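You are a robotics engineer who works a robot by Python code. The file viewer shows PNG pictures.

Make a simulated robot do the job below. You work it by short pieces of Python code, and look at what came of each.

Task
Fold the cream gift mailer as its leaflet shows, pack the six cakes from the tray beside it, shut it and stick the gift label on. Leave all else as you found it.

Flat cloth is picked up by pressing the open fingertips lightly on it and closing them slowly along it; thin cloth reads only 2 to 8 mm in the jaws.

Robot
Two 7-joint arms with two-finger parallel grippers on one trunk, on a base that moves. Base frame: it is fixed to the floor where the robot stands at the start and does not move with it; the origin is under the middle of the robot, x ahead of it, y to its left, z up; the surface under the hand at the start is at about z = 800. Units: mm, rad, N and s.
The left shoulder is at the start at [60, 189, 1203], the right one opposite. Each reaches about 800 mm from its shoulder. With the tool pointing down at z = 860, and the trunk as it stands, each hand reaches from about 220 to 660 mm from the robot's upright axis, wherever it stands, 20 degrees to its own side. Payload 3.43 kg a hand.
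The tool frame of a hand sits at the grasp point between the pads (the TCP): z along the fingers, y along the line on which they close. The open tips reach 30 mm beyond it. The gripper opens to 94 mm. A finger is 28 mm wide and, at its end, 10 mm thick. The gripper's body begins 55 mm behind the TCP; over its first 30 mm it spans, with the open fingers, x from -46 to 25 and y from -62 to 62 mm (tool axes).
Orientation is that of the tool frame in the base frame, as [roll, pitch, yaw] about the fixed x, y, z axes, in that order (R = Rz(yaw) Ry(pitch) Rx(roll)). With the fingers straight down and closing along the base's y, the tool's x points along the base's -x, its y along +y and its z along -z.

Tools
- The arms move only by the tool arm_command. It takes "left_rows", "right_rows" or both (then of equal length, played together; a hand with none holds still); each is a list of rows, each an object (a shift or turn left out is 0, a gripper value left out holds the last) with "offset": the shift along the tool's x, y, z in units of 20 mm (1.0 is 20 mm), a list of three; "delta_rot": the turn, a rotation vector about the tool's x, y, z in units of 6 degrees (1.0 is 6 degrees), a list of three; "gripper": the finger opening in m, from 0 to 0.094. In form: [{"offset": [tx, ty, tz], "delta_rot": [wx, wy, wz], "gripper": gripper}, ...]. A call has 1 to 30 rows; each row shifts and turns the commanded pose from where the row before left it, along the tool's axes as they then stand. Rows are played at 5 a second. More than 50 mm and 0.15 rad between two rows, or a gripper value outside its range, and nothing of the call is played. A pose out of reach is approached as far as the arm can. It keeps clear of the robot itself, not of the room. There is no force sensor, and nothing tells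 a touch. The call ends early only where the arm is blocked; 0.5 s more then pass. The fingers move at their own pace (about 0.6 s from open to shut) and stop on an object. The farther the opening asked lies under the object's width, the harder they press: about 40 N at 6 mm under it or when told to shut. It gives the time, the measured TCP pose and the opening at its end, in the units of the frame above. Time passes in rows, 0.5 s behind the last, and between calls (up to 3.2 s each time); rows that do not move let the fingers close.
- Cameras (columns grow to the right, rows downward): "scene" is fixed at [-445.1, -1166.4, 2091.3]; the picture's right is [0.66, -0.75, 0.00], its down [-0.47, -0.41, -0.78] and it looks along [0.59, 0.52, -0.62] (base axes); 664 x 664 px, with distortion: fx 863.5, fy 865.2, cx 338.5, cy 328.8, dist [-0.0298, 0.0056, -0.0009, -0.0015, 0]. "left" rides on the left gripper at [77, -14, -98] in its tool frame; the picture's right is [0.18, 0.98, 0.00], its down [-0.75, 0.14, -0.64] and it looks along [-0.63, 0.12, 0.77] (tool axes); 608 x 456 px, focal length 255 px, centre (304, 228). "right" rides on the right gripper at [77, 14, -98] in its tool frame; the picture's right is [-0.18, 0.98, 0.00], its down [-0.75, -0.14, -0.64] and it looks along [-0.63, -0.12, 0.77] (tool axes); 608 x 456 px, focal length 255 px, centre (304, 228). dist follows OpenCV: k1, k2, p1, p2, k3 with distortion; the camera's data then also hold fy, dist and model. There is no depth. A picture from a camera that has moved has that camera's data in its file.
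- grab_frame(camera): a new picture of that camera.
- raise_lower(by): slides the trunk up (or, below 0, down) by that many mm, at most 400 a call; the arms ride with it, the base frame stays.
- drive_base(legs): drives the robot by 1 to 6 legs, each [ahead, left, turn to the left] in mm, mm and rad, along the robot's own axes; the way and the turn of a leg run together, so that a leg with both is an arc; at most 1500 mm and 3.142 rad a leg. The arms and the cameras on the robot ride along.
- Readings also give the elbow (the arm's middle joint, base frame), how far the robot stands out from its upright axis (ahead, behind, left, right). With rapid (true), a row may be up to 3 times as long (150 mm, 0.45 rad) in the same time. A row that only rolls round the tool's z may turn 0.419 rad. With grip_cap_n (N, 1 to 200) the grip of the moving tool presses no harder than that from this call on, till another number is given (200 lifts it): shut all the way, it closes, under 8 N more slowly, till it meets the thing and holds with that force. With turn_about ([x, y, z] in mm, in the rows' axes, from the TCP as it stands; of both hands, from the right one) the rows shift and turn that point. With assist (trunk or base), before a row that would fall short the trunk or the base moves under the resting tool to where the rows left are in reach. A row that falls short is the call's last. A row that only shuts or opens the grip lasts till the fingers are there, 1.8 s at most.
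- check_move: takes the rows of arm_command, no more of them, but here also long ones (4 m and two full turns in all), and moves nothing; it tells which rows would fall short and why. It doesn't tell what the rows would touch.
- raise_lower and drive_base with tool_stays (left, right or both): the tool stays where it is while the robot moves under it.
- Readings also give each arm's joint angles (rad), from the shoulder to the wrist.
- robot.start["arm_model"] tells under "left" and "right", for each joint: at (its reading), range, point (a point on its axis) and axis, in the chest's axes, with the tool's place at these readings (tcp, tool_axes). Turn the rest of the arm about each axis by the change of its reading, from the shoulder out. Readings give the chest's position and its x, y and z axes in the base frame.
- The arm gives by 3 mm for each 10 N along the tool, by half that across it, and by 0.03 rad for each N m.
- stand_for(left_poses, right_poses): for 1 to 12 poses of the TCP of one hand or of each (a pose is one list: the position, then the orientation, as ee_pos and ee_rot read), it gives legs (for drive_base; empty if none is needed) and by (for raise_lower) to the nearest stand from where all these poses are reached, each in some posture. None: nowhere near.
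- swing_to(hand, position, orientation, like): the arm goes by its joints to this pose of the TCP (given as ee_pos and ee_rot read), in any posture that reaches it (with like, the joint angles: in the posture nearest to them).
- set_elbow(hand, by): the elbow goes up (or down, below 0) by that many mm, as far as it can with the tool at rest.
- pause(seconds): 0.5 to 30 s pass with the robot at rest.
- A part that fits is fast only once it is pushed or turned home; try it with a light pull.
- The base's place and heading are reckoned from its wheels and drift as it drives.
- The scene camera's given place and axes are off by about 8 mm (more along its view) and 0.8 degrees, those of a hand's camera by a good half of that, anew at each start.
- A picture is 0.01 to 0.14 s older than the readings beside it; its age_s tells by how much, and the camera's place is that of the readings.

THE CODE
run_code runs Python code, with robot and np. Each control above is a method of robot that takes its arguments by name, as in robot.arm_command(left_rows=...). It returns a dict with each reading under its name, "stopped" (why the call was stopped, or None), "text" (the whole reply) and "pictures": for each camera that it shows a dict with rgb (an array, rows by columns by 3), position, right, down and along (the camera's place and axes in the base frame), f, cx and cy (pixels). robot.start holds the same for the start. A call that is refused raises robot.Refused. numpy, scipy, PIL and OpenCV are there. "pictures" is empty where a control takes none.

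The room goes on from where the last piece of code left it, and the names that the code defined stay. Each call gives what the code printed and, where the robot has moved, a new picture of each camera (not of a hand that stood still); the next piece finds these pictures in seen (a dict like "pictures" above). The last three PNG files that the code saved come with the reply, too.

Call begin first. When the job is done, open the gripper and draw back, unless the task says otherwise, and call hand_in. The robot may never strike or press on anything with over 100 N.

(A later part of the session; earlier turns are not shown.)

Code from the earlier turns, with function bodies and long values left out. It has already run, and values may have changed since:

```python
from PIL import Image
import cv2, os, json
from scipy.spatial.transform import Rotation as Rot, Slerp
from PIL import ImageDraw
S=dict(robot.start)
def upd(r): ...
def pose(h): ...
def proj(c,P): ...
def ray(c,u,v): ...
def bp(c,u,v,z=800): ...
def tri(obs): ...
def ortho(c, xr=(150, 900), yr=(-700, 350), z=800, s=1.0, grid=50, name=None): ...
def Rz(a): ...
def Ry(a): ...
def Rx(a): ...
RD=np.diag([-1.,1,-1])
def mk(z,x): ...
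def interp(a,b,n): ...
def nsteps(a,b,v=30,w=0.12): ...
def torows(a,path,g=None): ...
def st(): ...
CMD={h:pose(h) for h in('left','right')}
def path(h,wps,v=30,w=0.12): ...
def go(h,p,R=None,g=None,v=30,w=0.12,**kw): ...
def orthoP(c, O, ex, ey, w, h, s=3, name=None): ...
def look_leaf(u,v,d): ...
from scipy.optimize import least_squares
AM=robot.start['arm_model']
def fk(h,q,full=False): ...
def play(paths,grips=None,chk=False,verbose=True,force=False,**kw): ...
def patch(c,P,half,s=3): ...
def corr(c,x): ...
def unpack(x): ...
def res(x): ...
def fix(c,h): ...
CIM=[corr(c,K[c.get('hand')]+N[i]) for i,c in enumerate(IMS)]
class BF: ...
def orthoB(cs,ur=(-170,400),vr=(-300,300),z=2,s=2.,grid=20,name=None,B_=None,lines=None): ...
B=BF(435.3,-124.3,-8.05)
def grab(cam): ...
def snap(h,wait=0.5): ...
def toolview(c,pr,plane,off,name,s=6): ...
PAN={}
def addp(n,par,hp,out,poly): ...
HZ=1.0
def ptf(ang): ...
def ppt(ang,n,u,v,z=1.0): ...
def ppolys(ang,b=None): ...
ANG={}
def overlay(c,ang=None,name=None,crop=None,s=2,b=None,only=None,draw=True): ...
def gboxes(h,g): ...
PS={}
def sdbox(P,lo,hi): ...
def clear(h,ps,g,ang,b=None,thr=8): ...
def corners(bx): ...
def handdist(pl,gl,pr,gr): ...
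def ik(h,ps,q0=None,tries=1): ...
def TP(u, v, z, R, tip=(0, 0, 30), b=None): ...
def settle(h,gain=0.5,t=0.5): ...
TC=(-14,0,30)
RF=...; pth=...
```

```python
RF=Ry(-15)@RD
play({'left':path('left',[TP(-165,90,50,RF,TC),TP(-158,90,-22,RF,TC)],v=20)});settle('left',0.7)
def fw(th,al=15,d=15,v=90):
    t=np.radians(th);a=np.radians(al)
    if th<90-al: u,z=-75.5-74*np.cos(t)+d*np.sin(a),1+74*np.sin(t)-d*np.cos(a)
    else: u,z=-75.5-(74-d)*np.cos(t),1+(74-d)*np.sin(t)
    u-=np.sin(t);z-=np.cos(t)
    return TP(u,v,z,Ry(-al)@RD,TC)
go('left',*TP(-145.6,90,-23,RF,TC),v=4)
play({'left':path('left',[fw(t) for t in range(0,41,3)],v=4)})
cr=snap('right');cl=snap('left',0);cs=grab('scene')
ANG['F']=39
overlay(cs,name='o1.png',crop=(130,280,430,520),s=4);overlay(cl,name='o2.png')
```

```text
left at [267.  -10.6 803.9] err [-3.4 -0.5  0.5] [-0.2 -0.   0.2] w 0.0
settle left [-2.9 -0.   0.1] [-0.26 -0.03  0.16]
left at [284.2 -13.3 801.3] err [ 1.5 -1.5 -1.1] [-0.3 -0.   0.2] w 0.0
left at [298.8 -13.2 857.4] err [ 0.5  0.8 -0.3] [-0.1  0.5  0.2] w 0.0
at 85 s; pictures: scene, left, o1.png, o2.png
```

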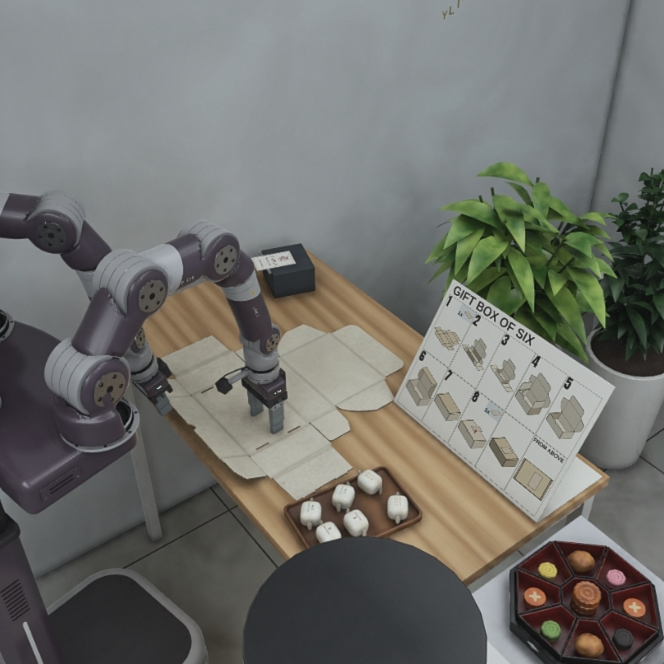

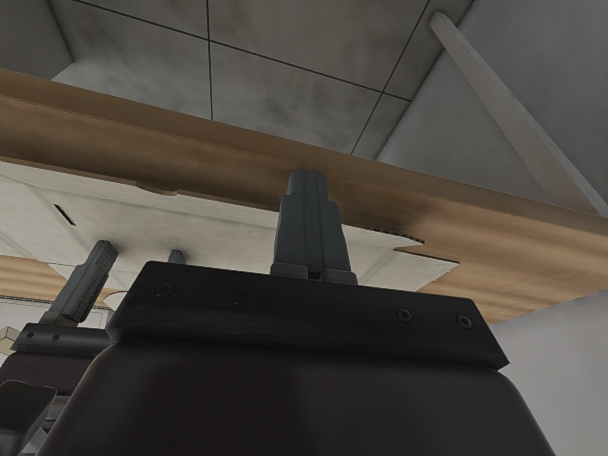

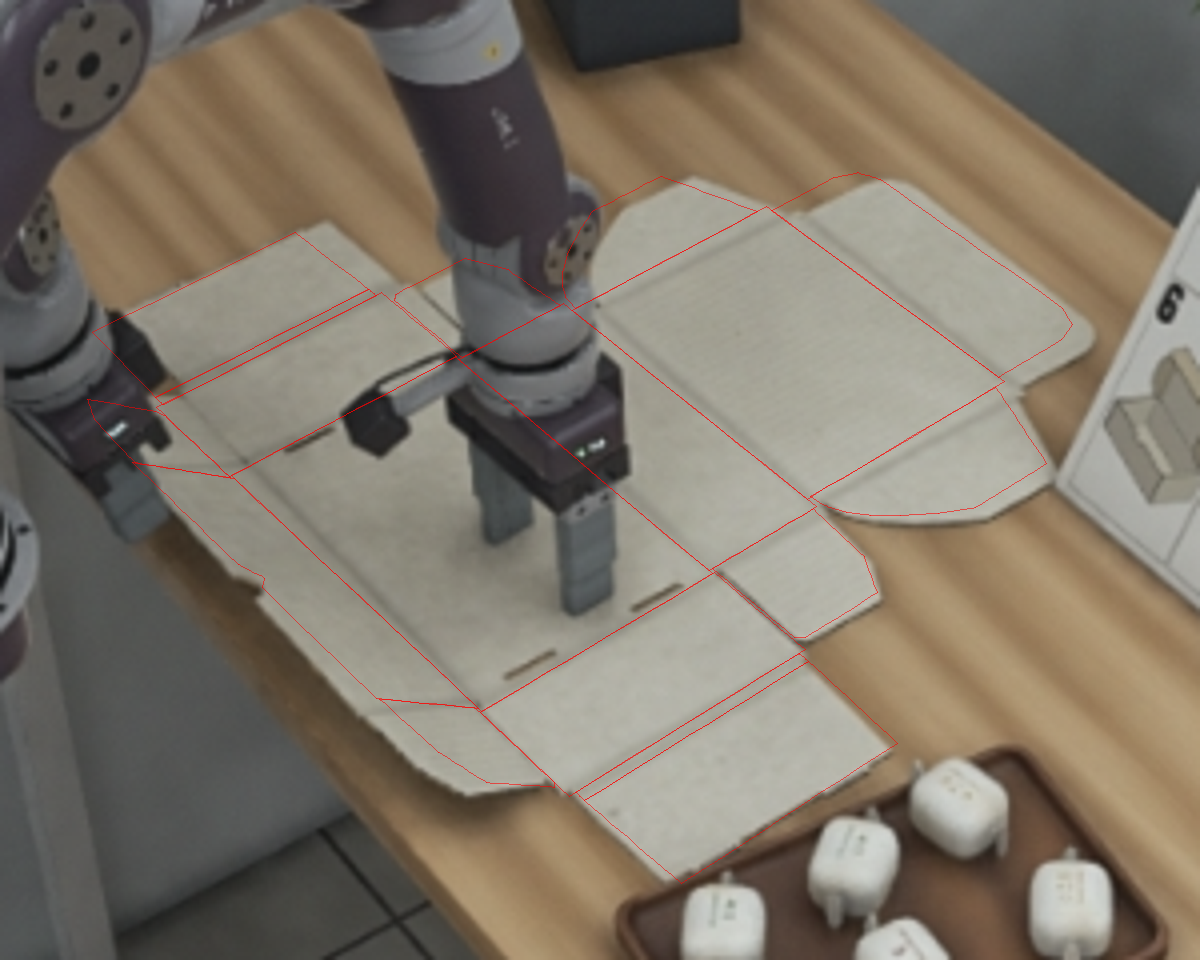

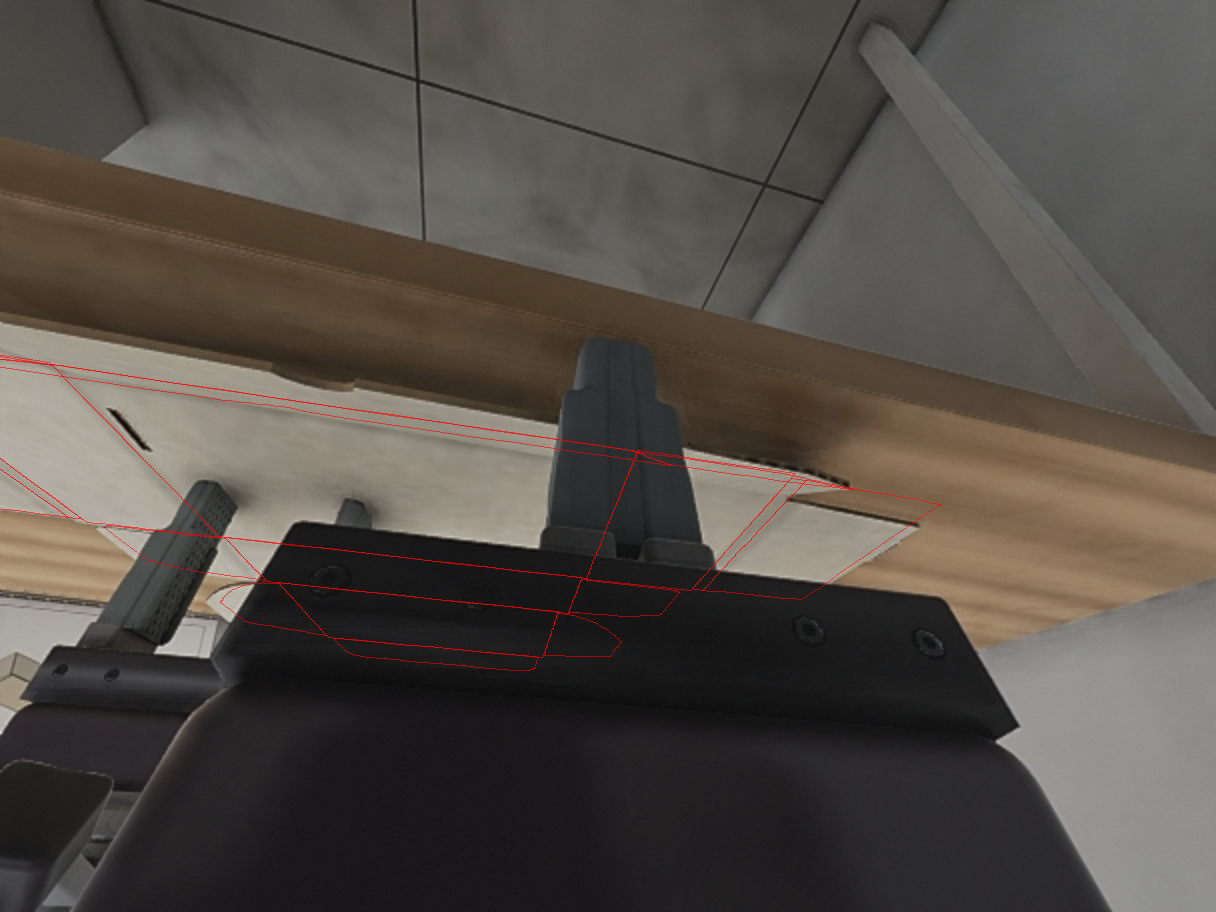

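```python
SLOTS=[(40,109.2),(-40,109.2),(40,-109.2),(-40,-109.2)]
def findslots(c,b,rng=14,z=2):
    out=[];s=3
    T=np.ones((int(44*s),int(14*s)),np.float32);T[int(6.5*s):int(37.5*s),int(4.7*s):int(9.3*s)]=0
    T=cv2.GaussianBlur(T,(0,0),2.5 if not c.get('hand') else 1.5)
    for u,v in SLOTS:
        im=np.array(orthoB(c,(u-22-rng,u+22+rng),(v-7-rng,v+7+rng),z,s,0,B_=b))[...,2].astype(np.float32)
        if (im==0).mean()>0.5: continue
        mm=cv2.matchTemplate(im,T,cv2.TM_CCOEFF_NORMED);_,mx,_,(a,bb)=cv2.minMaxLoc(mm)
        if mx>0.72:
            out.append(((u,v),b.w(u+22+rng-(bb+(T.shape[0]-1)/2)/s,v+7+rng-(a+(T.shape[1]-1)/2)/s,z)[:2],mx))
    return out
def fitB(cs,b=None,rng=14,prior=True):
    b=b or B;obs=[]
    for c in cs: obs+=[(o,1.0 if c.get('hand') else 0.8) for o in findslots(c,b,rng)]
    def f(x):
        t=BF(*x);return np.concatenate([(t.w(*o[0],0)[:2]-o[1])*w for o,w in obs]+[(x-[b.o[0],b.o[1],b.a])*0.01])
    s=least_squares(f,[b.o[0],b.o[1],b.a],loss='soft_l1');nb=BF(*s.x)
    print(nb,[(o[0],np.round(nb.l([*o[1],0])[:2]-o[0],1).tolist()) for o,w in obs]);return nb
fitB([CIM[-1]]);fitB(CIM[2:6])
fitB([cr]);fitB([cs]);B=fitB([cs,cr])
ANG['F']=29
overlay(cs,name='o1.png',crop=(130,280,430,520),s=4)
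print(B.l(pose('left')[0]+pose('left')[1]@TC))
```

```text
BF(435.2,-125.0,-8.14) [((40, 109.2), [-0.0, -0.0]), ((-40, 109.2), [-0.0, -0.1]), ((40, -109.2), [0.0, -0.0]), ((-40, -109.2), [0.0, 0.2])]
BF(435.2,-124.8,-8.09) [((-40, -109.2), [0.2, 0.3]), ((40, 109.2), [-0.3, 0.1]), ((-40, 109.2), [0.1, -0.3]), ((40, -109.2), [-0.1, 0.1]), ((-40, -109.2), [0.2, 0.0]), ((40, 109.2), [0.1, 0.1]), ((-40, 109.2), [0.1, 0.0]), ((40, -109.2), [-0.4, -0.3]), ((-40, -109.2), [0.2, 0.0]), ((40, -109.2), [-0.1, 0.1])]
BF(436.4,-122.3,-8.03) [((-40, -109.2), [0.0, 0.0])]
BF(441.7,-125.3,-10.72) [((-40, 109.2), [-0.1, 0.1]), ((40, -109.2), [-0.5, -0.4]), ((-40, -109.2), [0.7, 0.3])]
BF(441.6,-125.2,-10.80) [((-40, 109.2), [-0.1, 0.0]), ((40, -109.2), [-0.2, -0.4]), ((-40, -109.2), [1.0, 0.2]), ((-40, -109.2), [-0.3, 0.1])]
[-140.197   84.289   31.759]
at 85 s; pictures: o1.png
```

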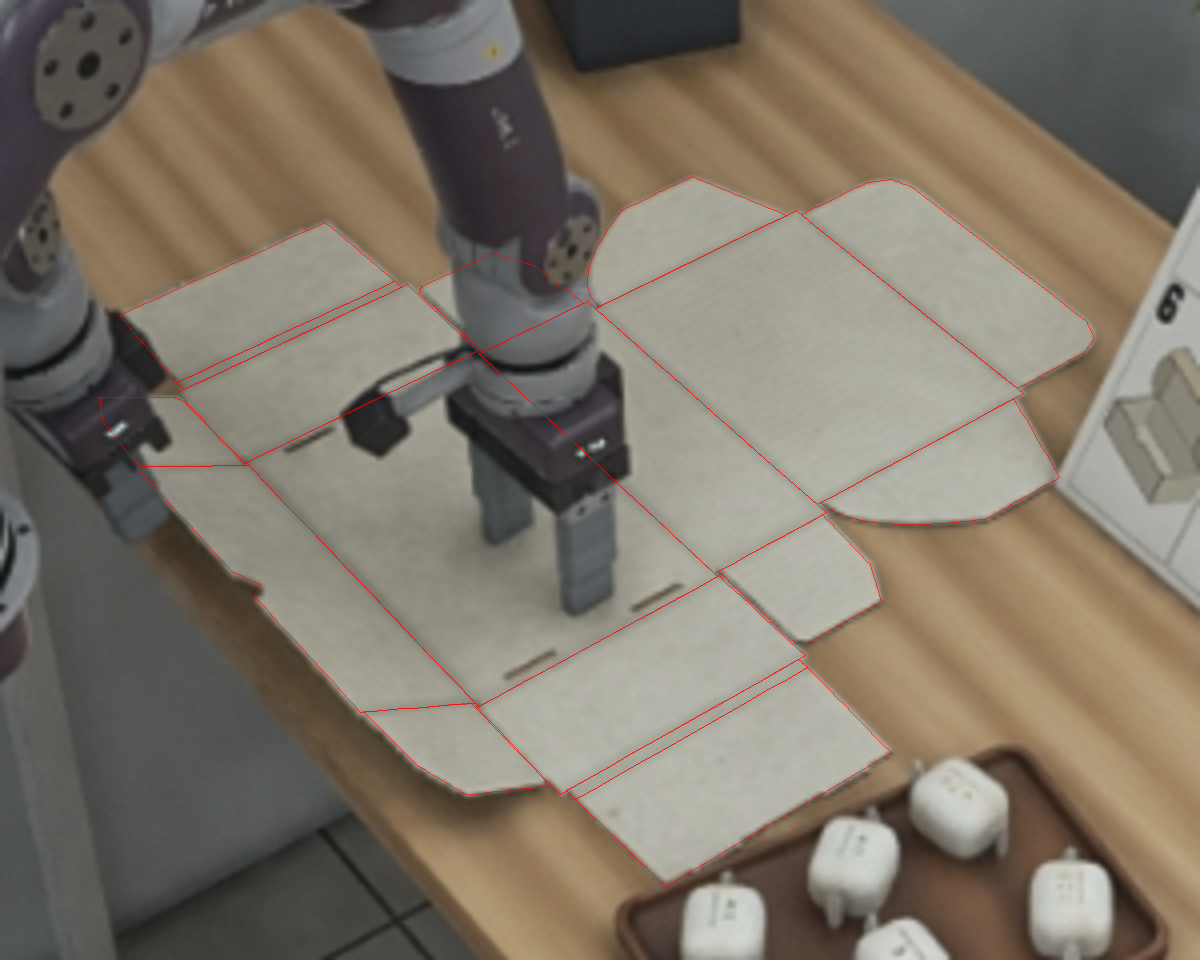

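```python
def fitang(cs,names,ang=None,b=None,rngs=None,use=None,step=1):
    # 1D scan per hinge on edge strength
    ang=dict(ANG if ang is None else ang)
    Gs=[]
    for c in cs:
        g=cv2.GaussianBlur(c['rgb'].astype(np.float32),(0,0),0.8)
        Gs.append((cv2.Sobel(g,cv2.CV_32F,1,0),cv2.Sobel(g,cv2.CV_32F,0,1)))
    for k,n in enumerate(names):
        lo,hi=rngs[k] if rngs else (ang.get(n,0)-20,ang.get(n,0)+20);sc=[]
        us=(use or {}).get(n,[n])
        for a in np.arange(lo,hi+.01,step):
            PP=ppolys({**ang,n:a},b);t=0
            for c,(gx,gy) in zip(cs,Gs):
                for m in us:
                    P=PP[m]
                    for i in range(len(P)):
                        L=np.linalg.norm(P[i]-P[(i+1)%len(P)]);uv=proj(c,np.linspace(P[i],P[(i+1)%len(P)],max(2,int(L/3)))).astype(np.float32)
                        d=uv[-1]-uv[0];d/=np.linalg.norm(d)+1e-9
                        v=cv2.remap(gx,uv[None,:,0],uv[None,:,1],1)*-d[1]+cv2.remap(gy,uv[None,:,0],uv[None,:,1],1)*d[0]
                        t+=np.minimum(np.linalg.norm(v[0],axis=-1),150).sum()
            sc.append((t,a))
        ang[n]=float(max(sc)[1]);print(n,ang[n],'peak/med',round(max(sc)[0]/np.median([s[0] for s in sc]),2))
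    return ang
RF=Ry(-15)@RD
go('left',*TP(-147,84,22,RF,TC),v=4)
go('left',*TP(-165,84,20,RF,TC),v=6)
cs=snap('scene',1.0);cl=snap('left',0)
ANG=fitang([cs],['F'],rngs=[(0,40)],use={'F':['F','eFR']})
overlay(cs,name='o1.png',crop=(130,280,430,520),s=4);overlay(cl,name='o2.png',only=['F','eFL'])
```

```text
left at [293.1 -11.4 846.9] err [ 1.1 -0.3 -0.5] [ 0.2  0.  -0.3] w 0.0
left at [277.7  -7.2 845.3] err [ 3.4  0.6 -0.1] [ 0.1 -0.3 -0.1] w 0.0
F 6.0 peak/med 2.51
at 88 s; pictures: scene, left, o1.png, o2.png
```

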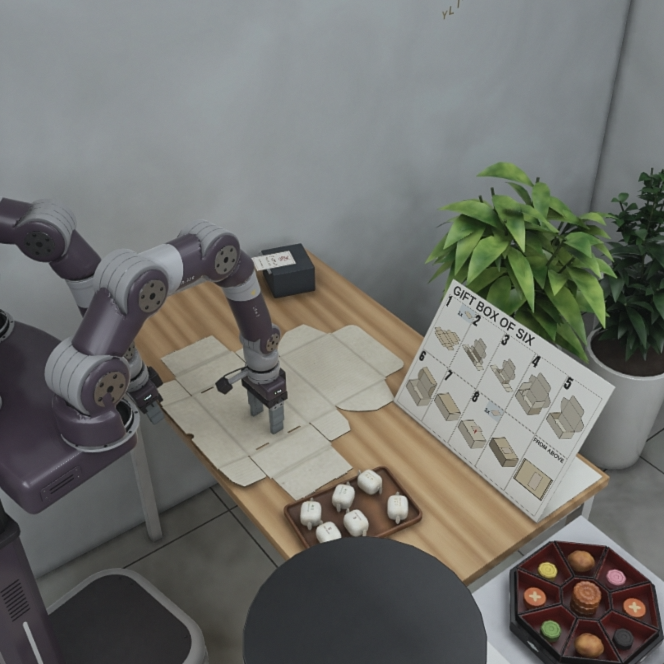

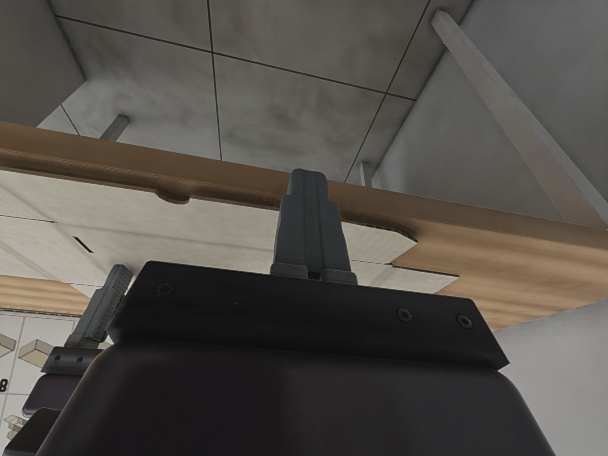

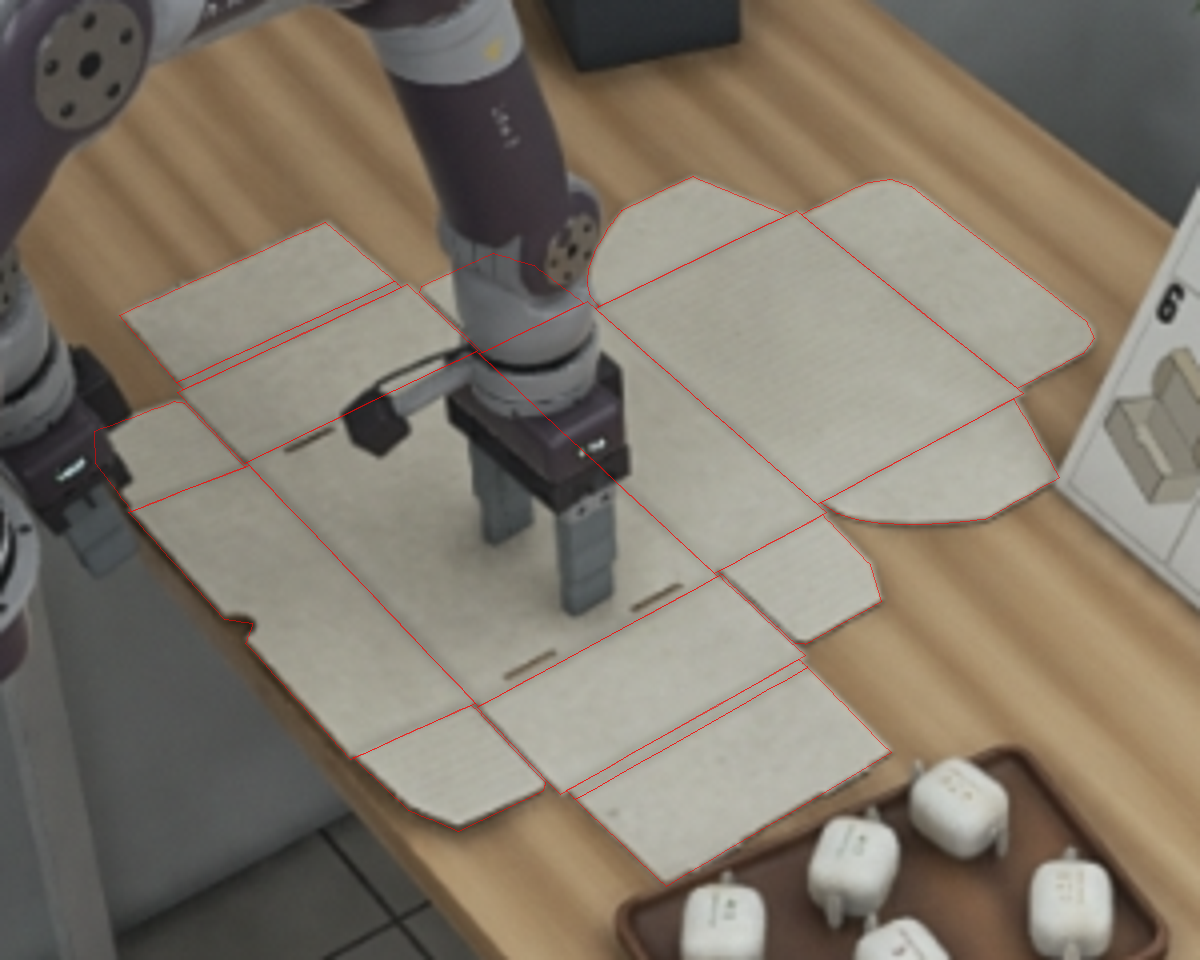

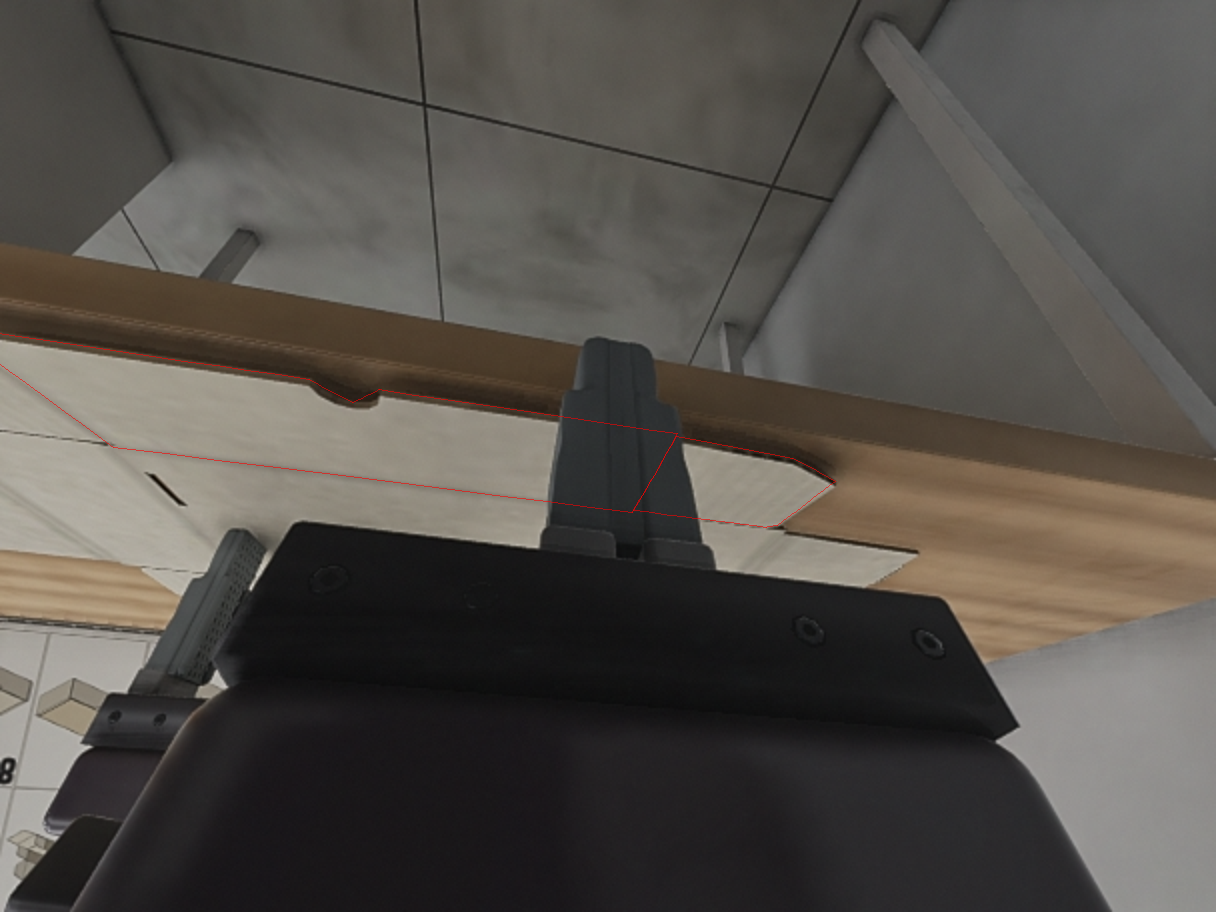

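```python
go('left',*TP(-165,200,120,Ry(-10)@RD,TC))
def dragto(h,nb,v=6):
    p,R=CMD[h];D=nb.R@B.R.T
    go(h,nb.o+D@(p-B.o),D@R,v=v,w=0.02)
p,R=CMD['right'];go('right',p+[0,0,12],R,v=6)
go('right',*TP(40,0,10,RD),g=90,v=15)
go('right',*TP(40,0,0.3,RD),v=3)
nb=BF(436,-60,-8)
dragto('right',nb)
p,R=CMD['right'];go('right',p+[0,0,50],R,v=15)
cs=snap('scene');cr=snap('right',0)
B=fitB([cs,cr],nb)
overlay(cs,name='o1.png',crop=(110,260,430,520),s=4)
```

```text
left at [300.8 105.5 948.4] err [ 2.5 -0.2  1.3] [-0.3 -0.  -0.2] w 0.0
right at [ 436.5 -179.7  839.2] err [-1.   0.5  0.2] [ 0.  -0.2  0.2] w 60.4
right at [ 482.4 -130.8  839.3] err [ 1.5  1.9 -0.7] [-0.   0.2  0.2] w 89.8
right at [ 481.7 -131.9  832.4] err [0.8 0.8 2.1] [-0.  -0.   0.1] w 89.9
right at [476.1 -65.7 833.2] err [ 0.5 -0.1  2.9] [-0.   0.1  0. ] w 89.9
right at [475.7 -64.2 880.2] err [ 0.1  1.4 -0.1] [-0.   0.1 -0.1] w 90.1
BF(436.0,-60.0,-8.00) []
at 98 s; pictures: scene, right, left, o1.png
```

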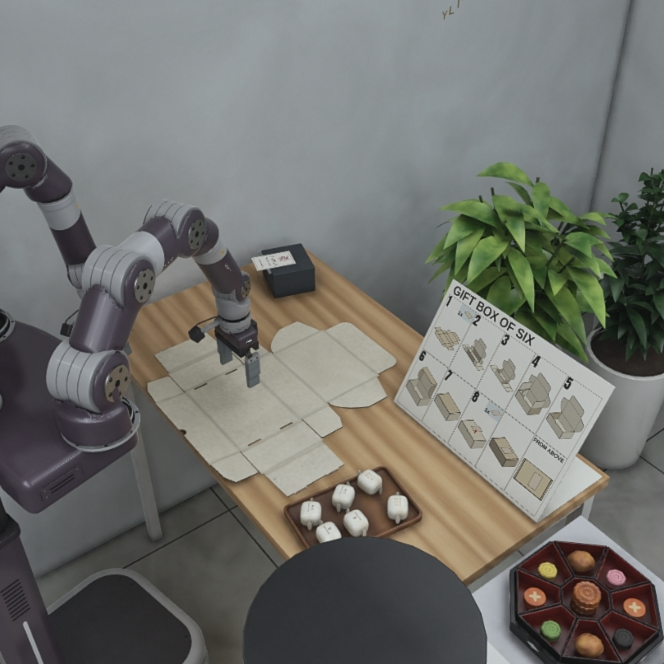

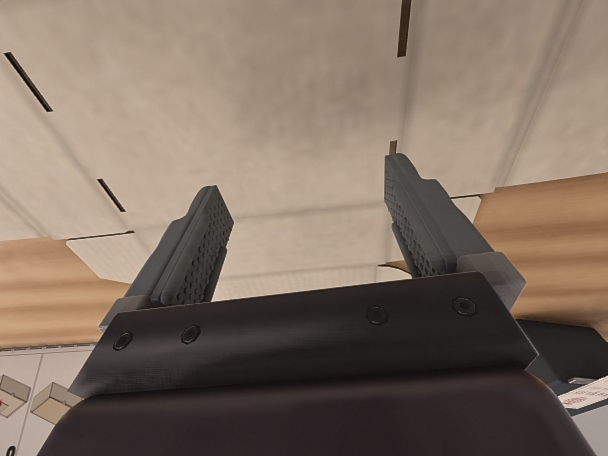

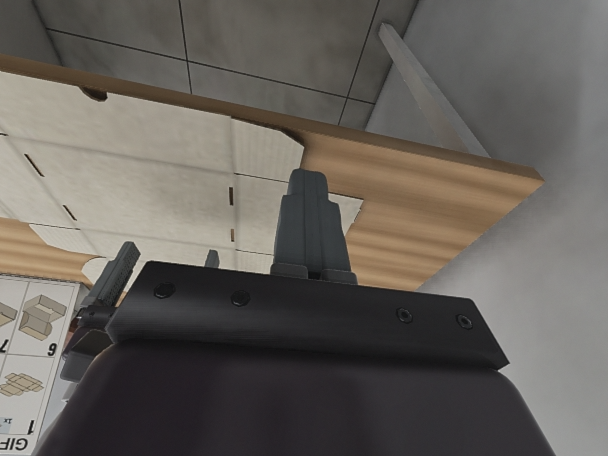

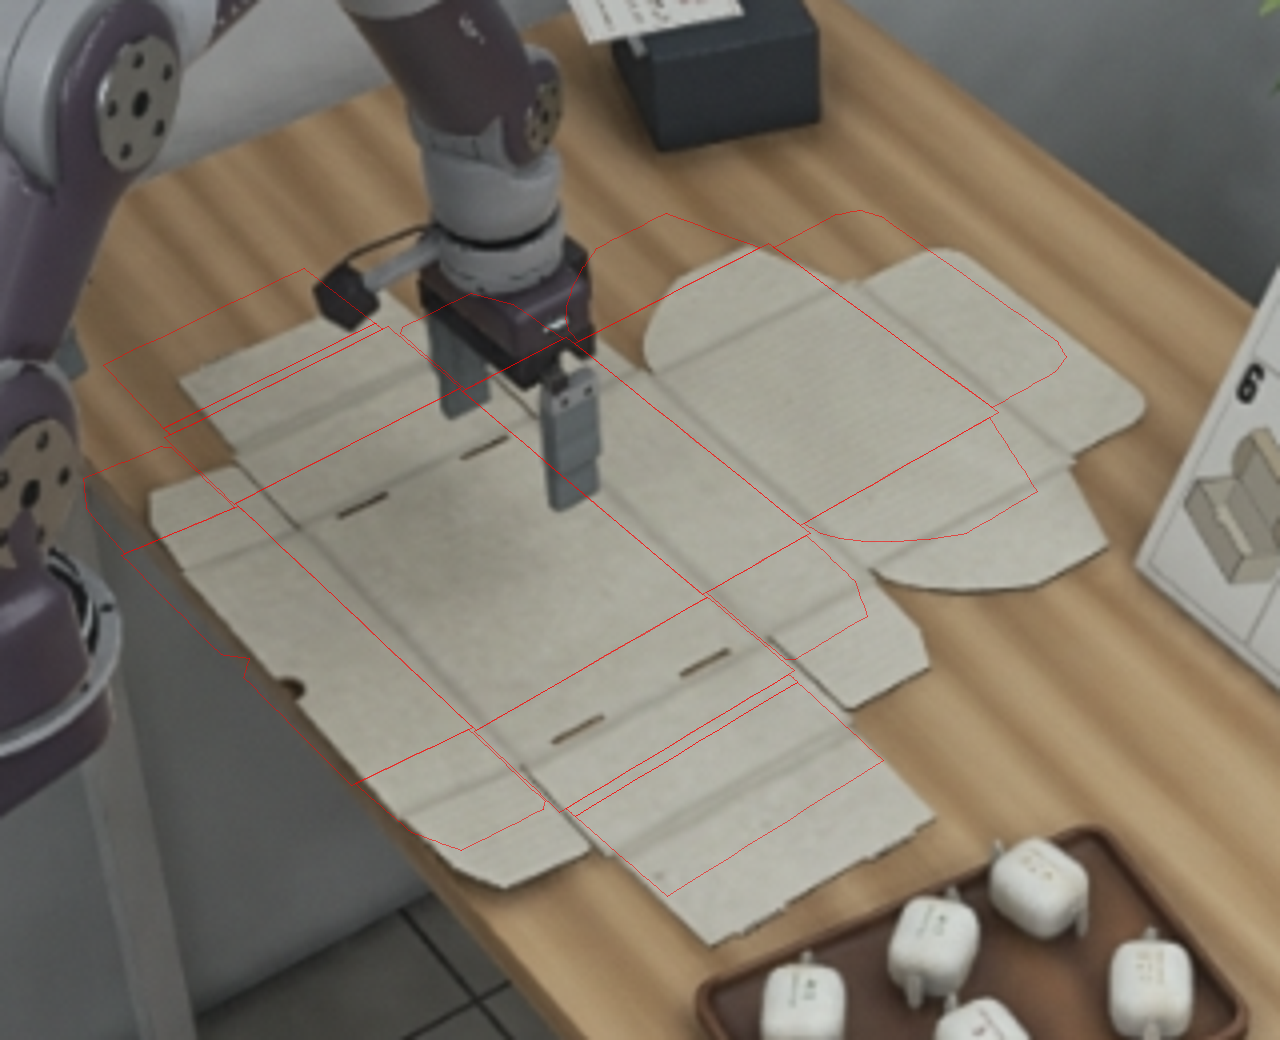

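```python
B=fitB([cs,cr],BF(441,-108,-10.8));B=fitB([cs,cr],B,rng=6)
cl=seen['left'];cl=fix(cl,'left')
ANG=fitang([cs,cl],['F'],rngs=[(0,15)],use={'F':['F','eFR','eFL']})
orthoB(cl,(-190,0),(-150,300),z=0,s=3,grid=10,name='o1.png')
for v in (-100,0,100):
    p=B.w(-149.5,v,0);print(v,p,295.7+0.192*(p[1]+104.6)-p[0])
```

```text
BF(439.7,-105.2,-11.30) [((40, 109.2), [-0.3, -0.0]), ((-40, 109.2), [0.4, -0.0]), ((40, -109.2), [0.3, -0.4]), ((-40, -109.2), [0.3, -0.1]), ((40, -109.2), [-0.4, 0.3])]
BF(439.6,-105.2,-11.25) [((40, 109.2), [-0.3, -0.1]), ((-40, 109.2), [0.3, -0.0]), ((40, -109.2), [0.1, -0.1]), ((-40, -109.2), [0.1, -0.0]), ((40, -109.2), [-0.2, 0.2])]
F 5.0 peak/med 1.31
-100 [ 273.467 -174.156  800.   ] 8.878410624011508
0 [292.973 -76.077 800.   ] 8.203307606131773
100 [312.479  22.002 800.   ] 7.528204588251981
at 98 s; pictures: o1.png
```

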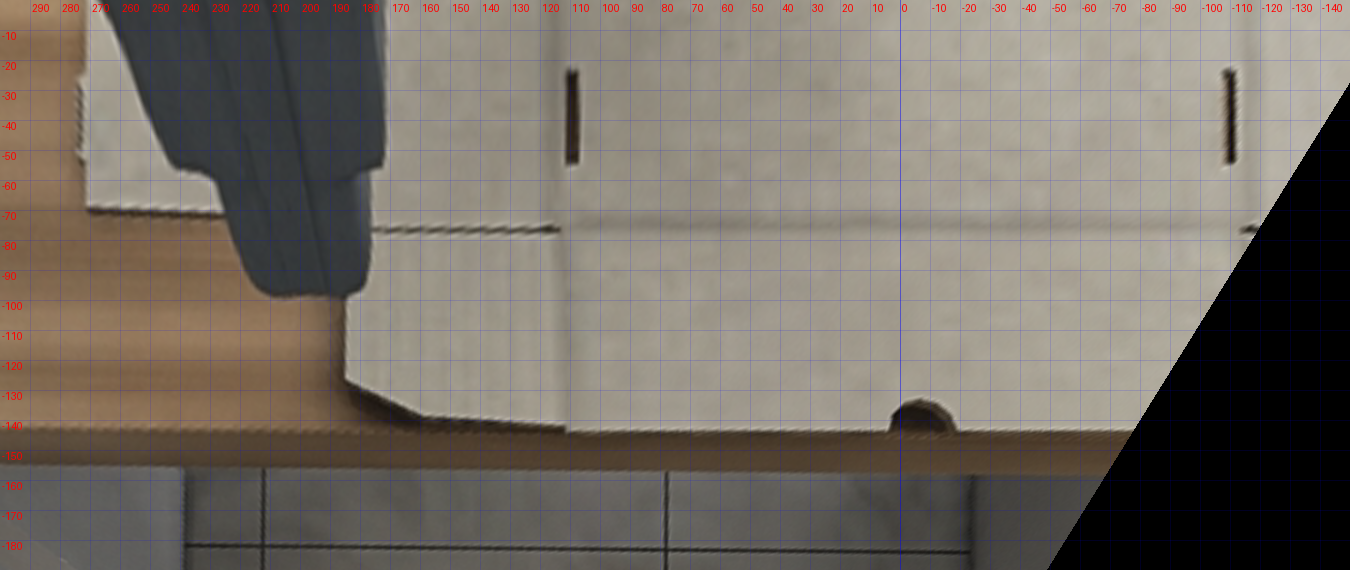

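```python
RL90=Rz(-90)@RD;RR90=Rz(90)@RD
def hold(h,u,v,R,g,press=7,z0=25):
    go(h,*TP(u,v,z0,R),g=g,v=20)
    go(h,*TP(u,v,7,R),v=8,verbose=False);settle(h,0.5)
    go(h,*TP(u,v,2.5-press,R),v=3)
hold('right',28,-35,RR90,60)
def fw(th,al,d,g,v=45,adv=0):
    t=np.radians(th);a=np.radians(al)
    if th<90-al: u,z=-75.5-74*np.cos(t)+d*np.sin(a),1+74*np.sin(t)-d*np.cos(a)
    else: u,z=-75.5-(74-d)*np.cos(t),1+(74-d)*np.sin(t)
    u-=np.sin(t);z-=np.cos(t)
    return TP(u+adv,v,z,Ry(-al)@RL90,(0,-g/2,30))
for th,al,d,g in((5.5,8,5,50),(30,8,5,50),(60,15,15,40),(90,15,15,25),(116,15,15,25)):
    ps=fw(th,al,d,g);print(th,clear('left',ps,g,{'F':th}),handdist(ps,g,CMD['right'],60),clear('right',CMD['right'],60,{'F':th}))
a=fw(5.5,8,5,50,adv=-6)
play({'left':path('left',[(a[0]+[0,0,60],a[1]),a],v=20)},{'left':50});settle('left',0.7)
cl=snap('left',0);cs=grab('scene');fitB([cs])
overlay(cl,name='o1.png',only=['F','eFR','bot'])
```

```text
right at [ 461.8 -145.1  855. ] err [ 1.6 -0.1  0. ] [ 0.2 -0.   0.1] w 60.4
settle right [1.3 1.2 0.2] [ 0.2  -0.19 -0.11]
right at [ 459.8 -144.1  833.9] err [-0.4  0.9  8.4] [ 0.1 -0.1 -0.1] w 60.5
5.5 {'F': (-0.8, 'tip-'), 'table': (0.8, 'tip-')} (70.1, 'body', 'body') {'bot': (-5.5, 'tip+'), 'K': (6.5, 'tip-'), 'table': (-4.5, 'tip+')}
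30 {'F': (-0.4, 'tip-')} (61.5, 'body', 'body') {'bot': (-5.5, 'tip+'), 'K': (6.5, 'tip-'), 'table': (-4.5, 'tip+')}
60 {'F': (-0.0, 'tip-')} (50.6, 'body', 'body') {'bot': (-5.5, 'tip+'), 'K': (6.5, 'tip-'), 'table': (-4.5, 'tip+')}
90 {'F': (0.4, 'tip-')} (29.2, 'body', 'wrist') {'bot': (-5.5, 'tip+'), 'K': (6.5, 'tip-'), 'table': (-4.5, 'tip+')}
116 {'F': (0.4, 'tip-')} (12.0, 'body', 'wrist') {'bot': (-5.5, 'tip+'), 'K': (6.5, 'tip-'), 'table': (-4.5, 'tip+')}
left at [318.4 -36.5 836.7] err [ 1.4 -1.5  1.4] [0.1 0.1 0. ] w 50.4
settle left [ 1.5 -1.6  1.7] [0.03 0.17 0.03]
BF(439.8,-105.4,-11.38) [((-40, 109.2), [0.0, -0.2]), ((40, -109.2), [0.2, 0.0]), ((-40, -109.2), [-0.2, 0.2])]
at 107 s; pictures: scene, right, left, o1.png
```

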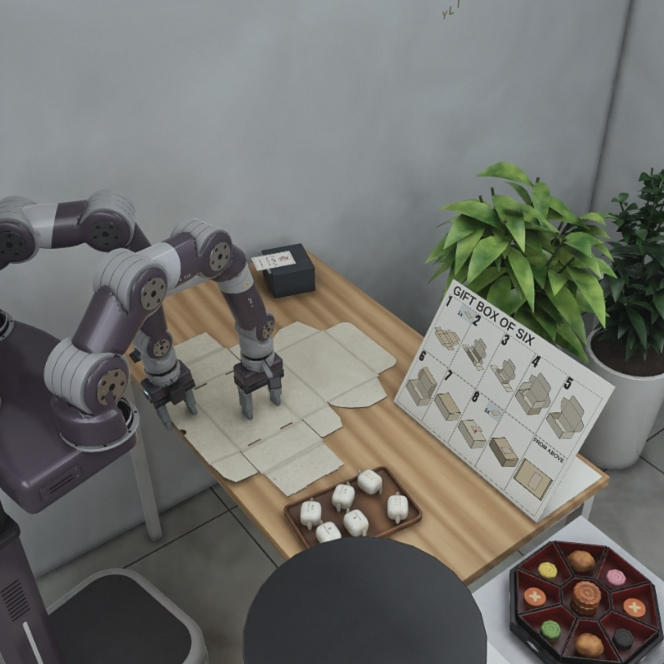

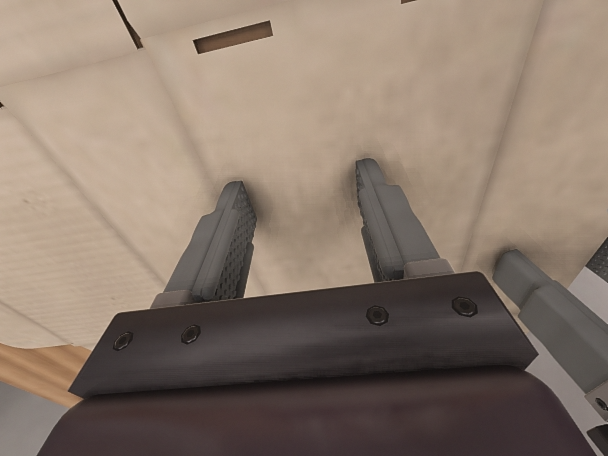

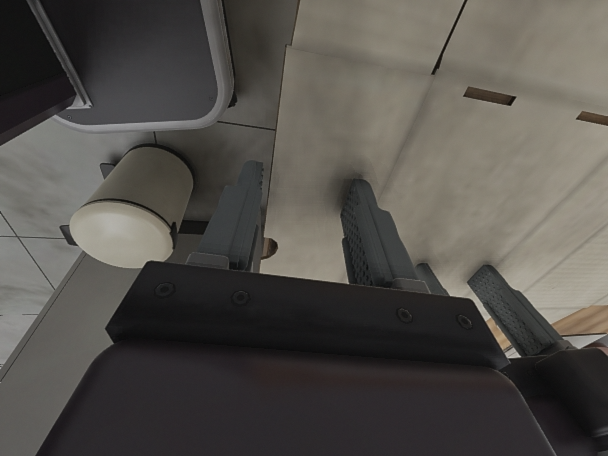

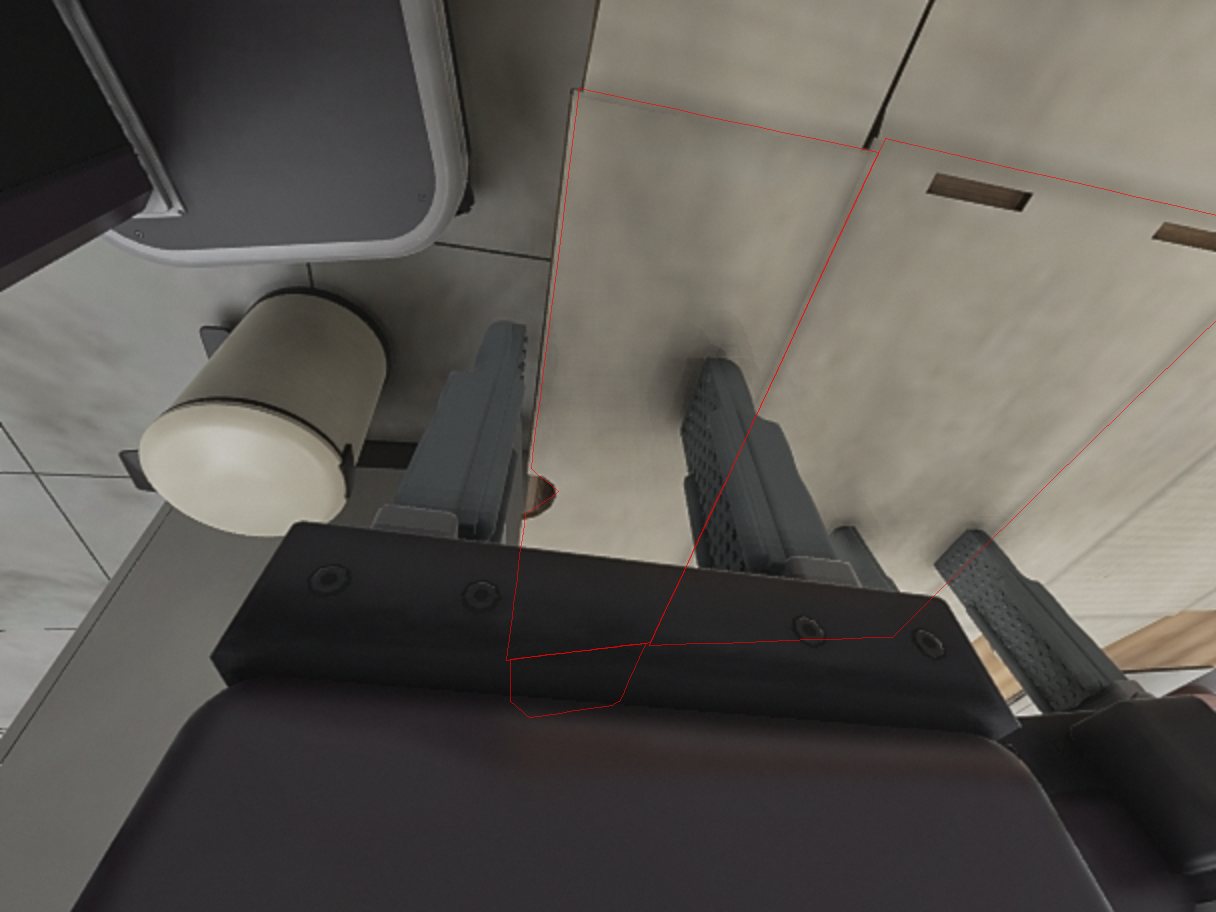

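```python
go('left',*fw(5.5,8,5,50,adv=0),v=2)
pth=[fw(t,8,5,50,adv=np.interp(t,[5.5,15,30,45],[0.3,1.2,2,3])) for t in np.arange(7,46,2.)]
play({'left':pth})
cl=snap('left');cs=grab('scene');B=fitB([cs,cl])
ANG=fitang([cs,cl],['F'],rngs=[(0,60)],use={'F':['F','eFR','eFL']})
overlay(cl,name='o1.png',only=['F','eFR','bot'])
```

```text
left at [322.3 -37.  834.3] err [-0.6 -0.9 -1. ] [0.1 0.1 0.1] w 50.5
left at [344.3 -38.  878.9] err [-1.8  2.8 -2. ] [ 0.1  0.3 -0.1] w 50.8
BF(441.0,-105.3,-11.51) [((40, -109.2), [0.3, -0.2]), ((-40, -109.2), [-0.1, 0.4]), ((40, 109.2), [-0.4, -0.2]), ((-40, 109.2), [0.3, 0.1])]
F 43.0 peak/med 2.13
at 113 s; pictures: scene, left, o1.png
```

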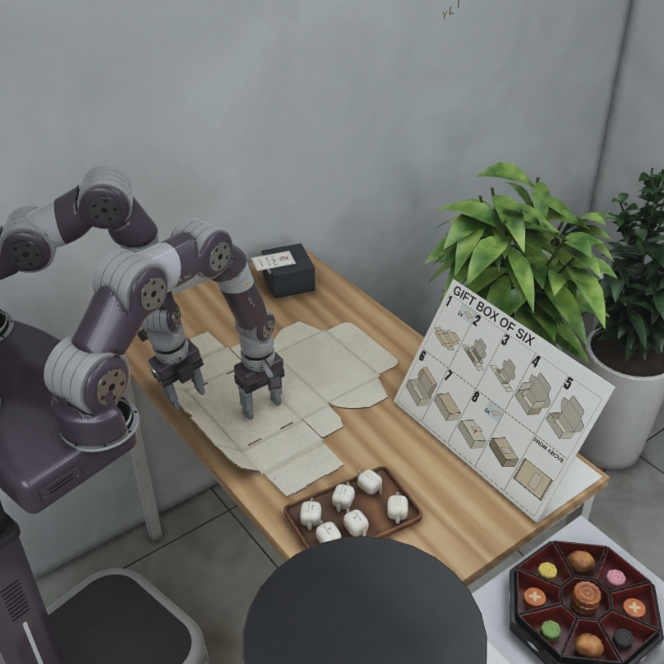

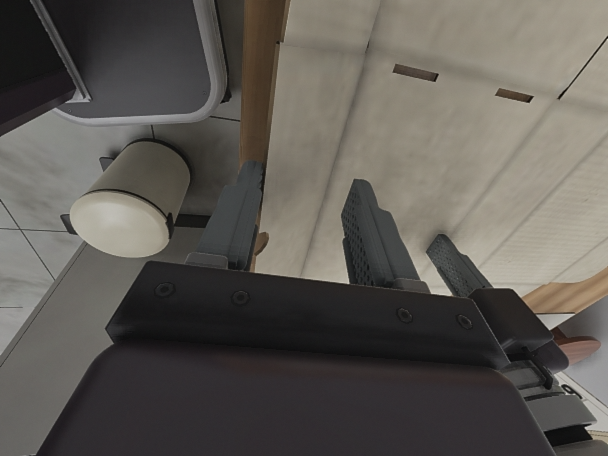

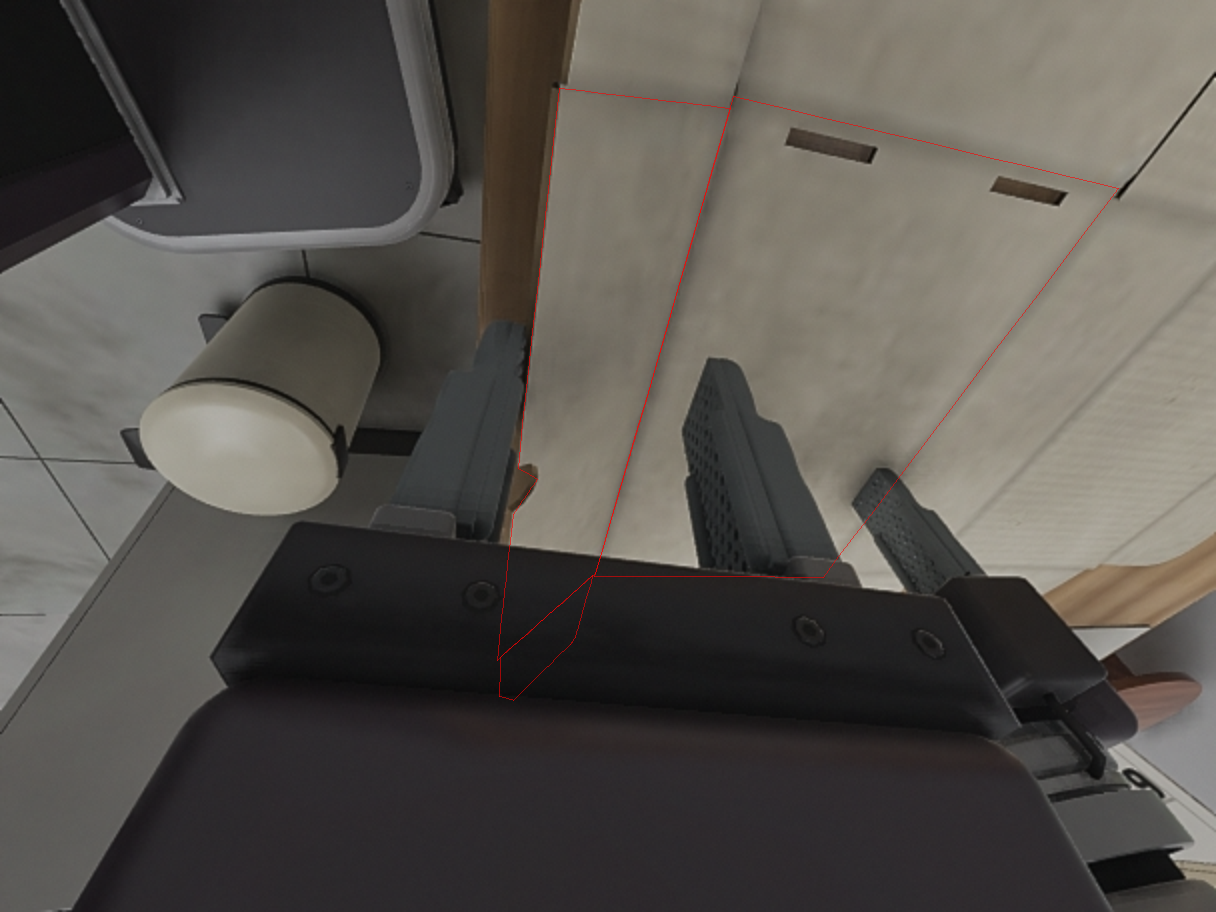

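```python
ths=np.r_[np.arange(48,108.1,4)]
gs=[float(np.interp(t,[45,80],[50,50])) for t in ths]
pth=[fw(t,np.interp(t,[45,70],[8,15]),np.interp(t,[45,75],[7,14]),50,v=np.interp(t,[45,100],[45,45]),adv=0) for t in ths]
print([handdist(p,50,CMD['right'],60) for p in pth[-3:]])
play({'left':pth})
cl=snap('left');cs=grab('scene');B=fitB([cs,cl])
ANG=fitang([cs,cl],['F'],rngs=[(90,125)],use={'F':['F','eFR','eFL']})
play({'left':[fw(t,15,14,50) for t in np.arange(104,70,-4)]})
cl=snap('left');cs=grab('scene')
ANG=fitang([cs,cl],['F'],rngs=[(60,110)],use={'F':['F','eFR','eFL']})
overlay(cl,name='o1.png',only=['F','eFR','bot']);overlay(cs,name='o2.png',crop=(110,260,430,520),s=4)
```

```text
[(12.6, 'body', 'wrist'), (12.3, 'body', 'wrist'), (12.3, 'body', 'wrist')]
left at [408.2 -50.6 893.3] err [-1.1  2.3 -0.5] [-0.2  0.3 -0.4] w 50.5
BF(441.6,-104.0,-11.65) [((40, -109.2), [0.2, -1.8]), ((40, 109.2), [-0.0, 0.9])]
F 107.0 peak/med 1.44
left at [374.2 -42.9 891.9] err [ 1.2  1.  -1.1] [-0.2  0.2 -0.3] w 50.1
F 71.0 peak/med 1.51
at 120 s; pictures: scene, left, o1.png, o2.png
```

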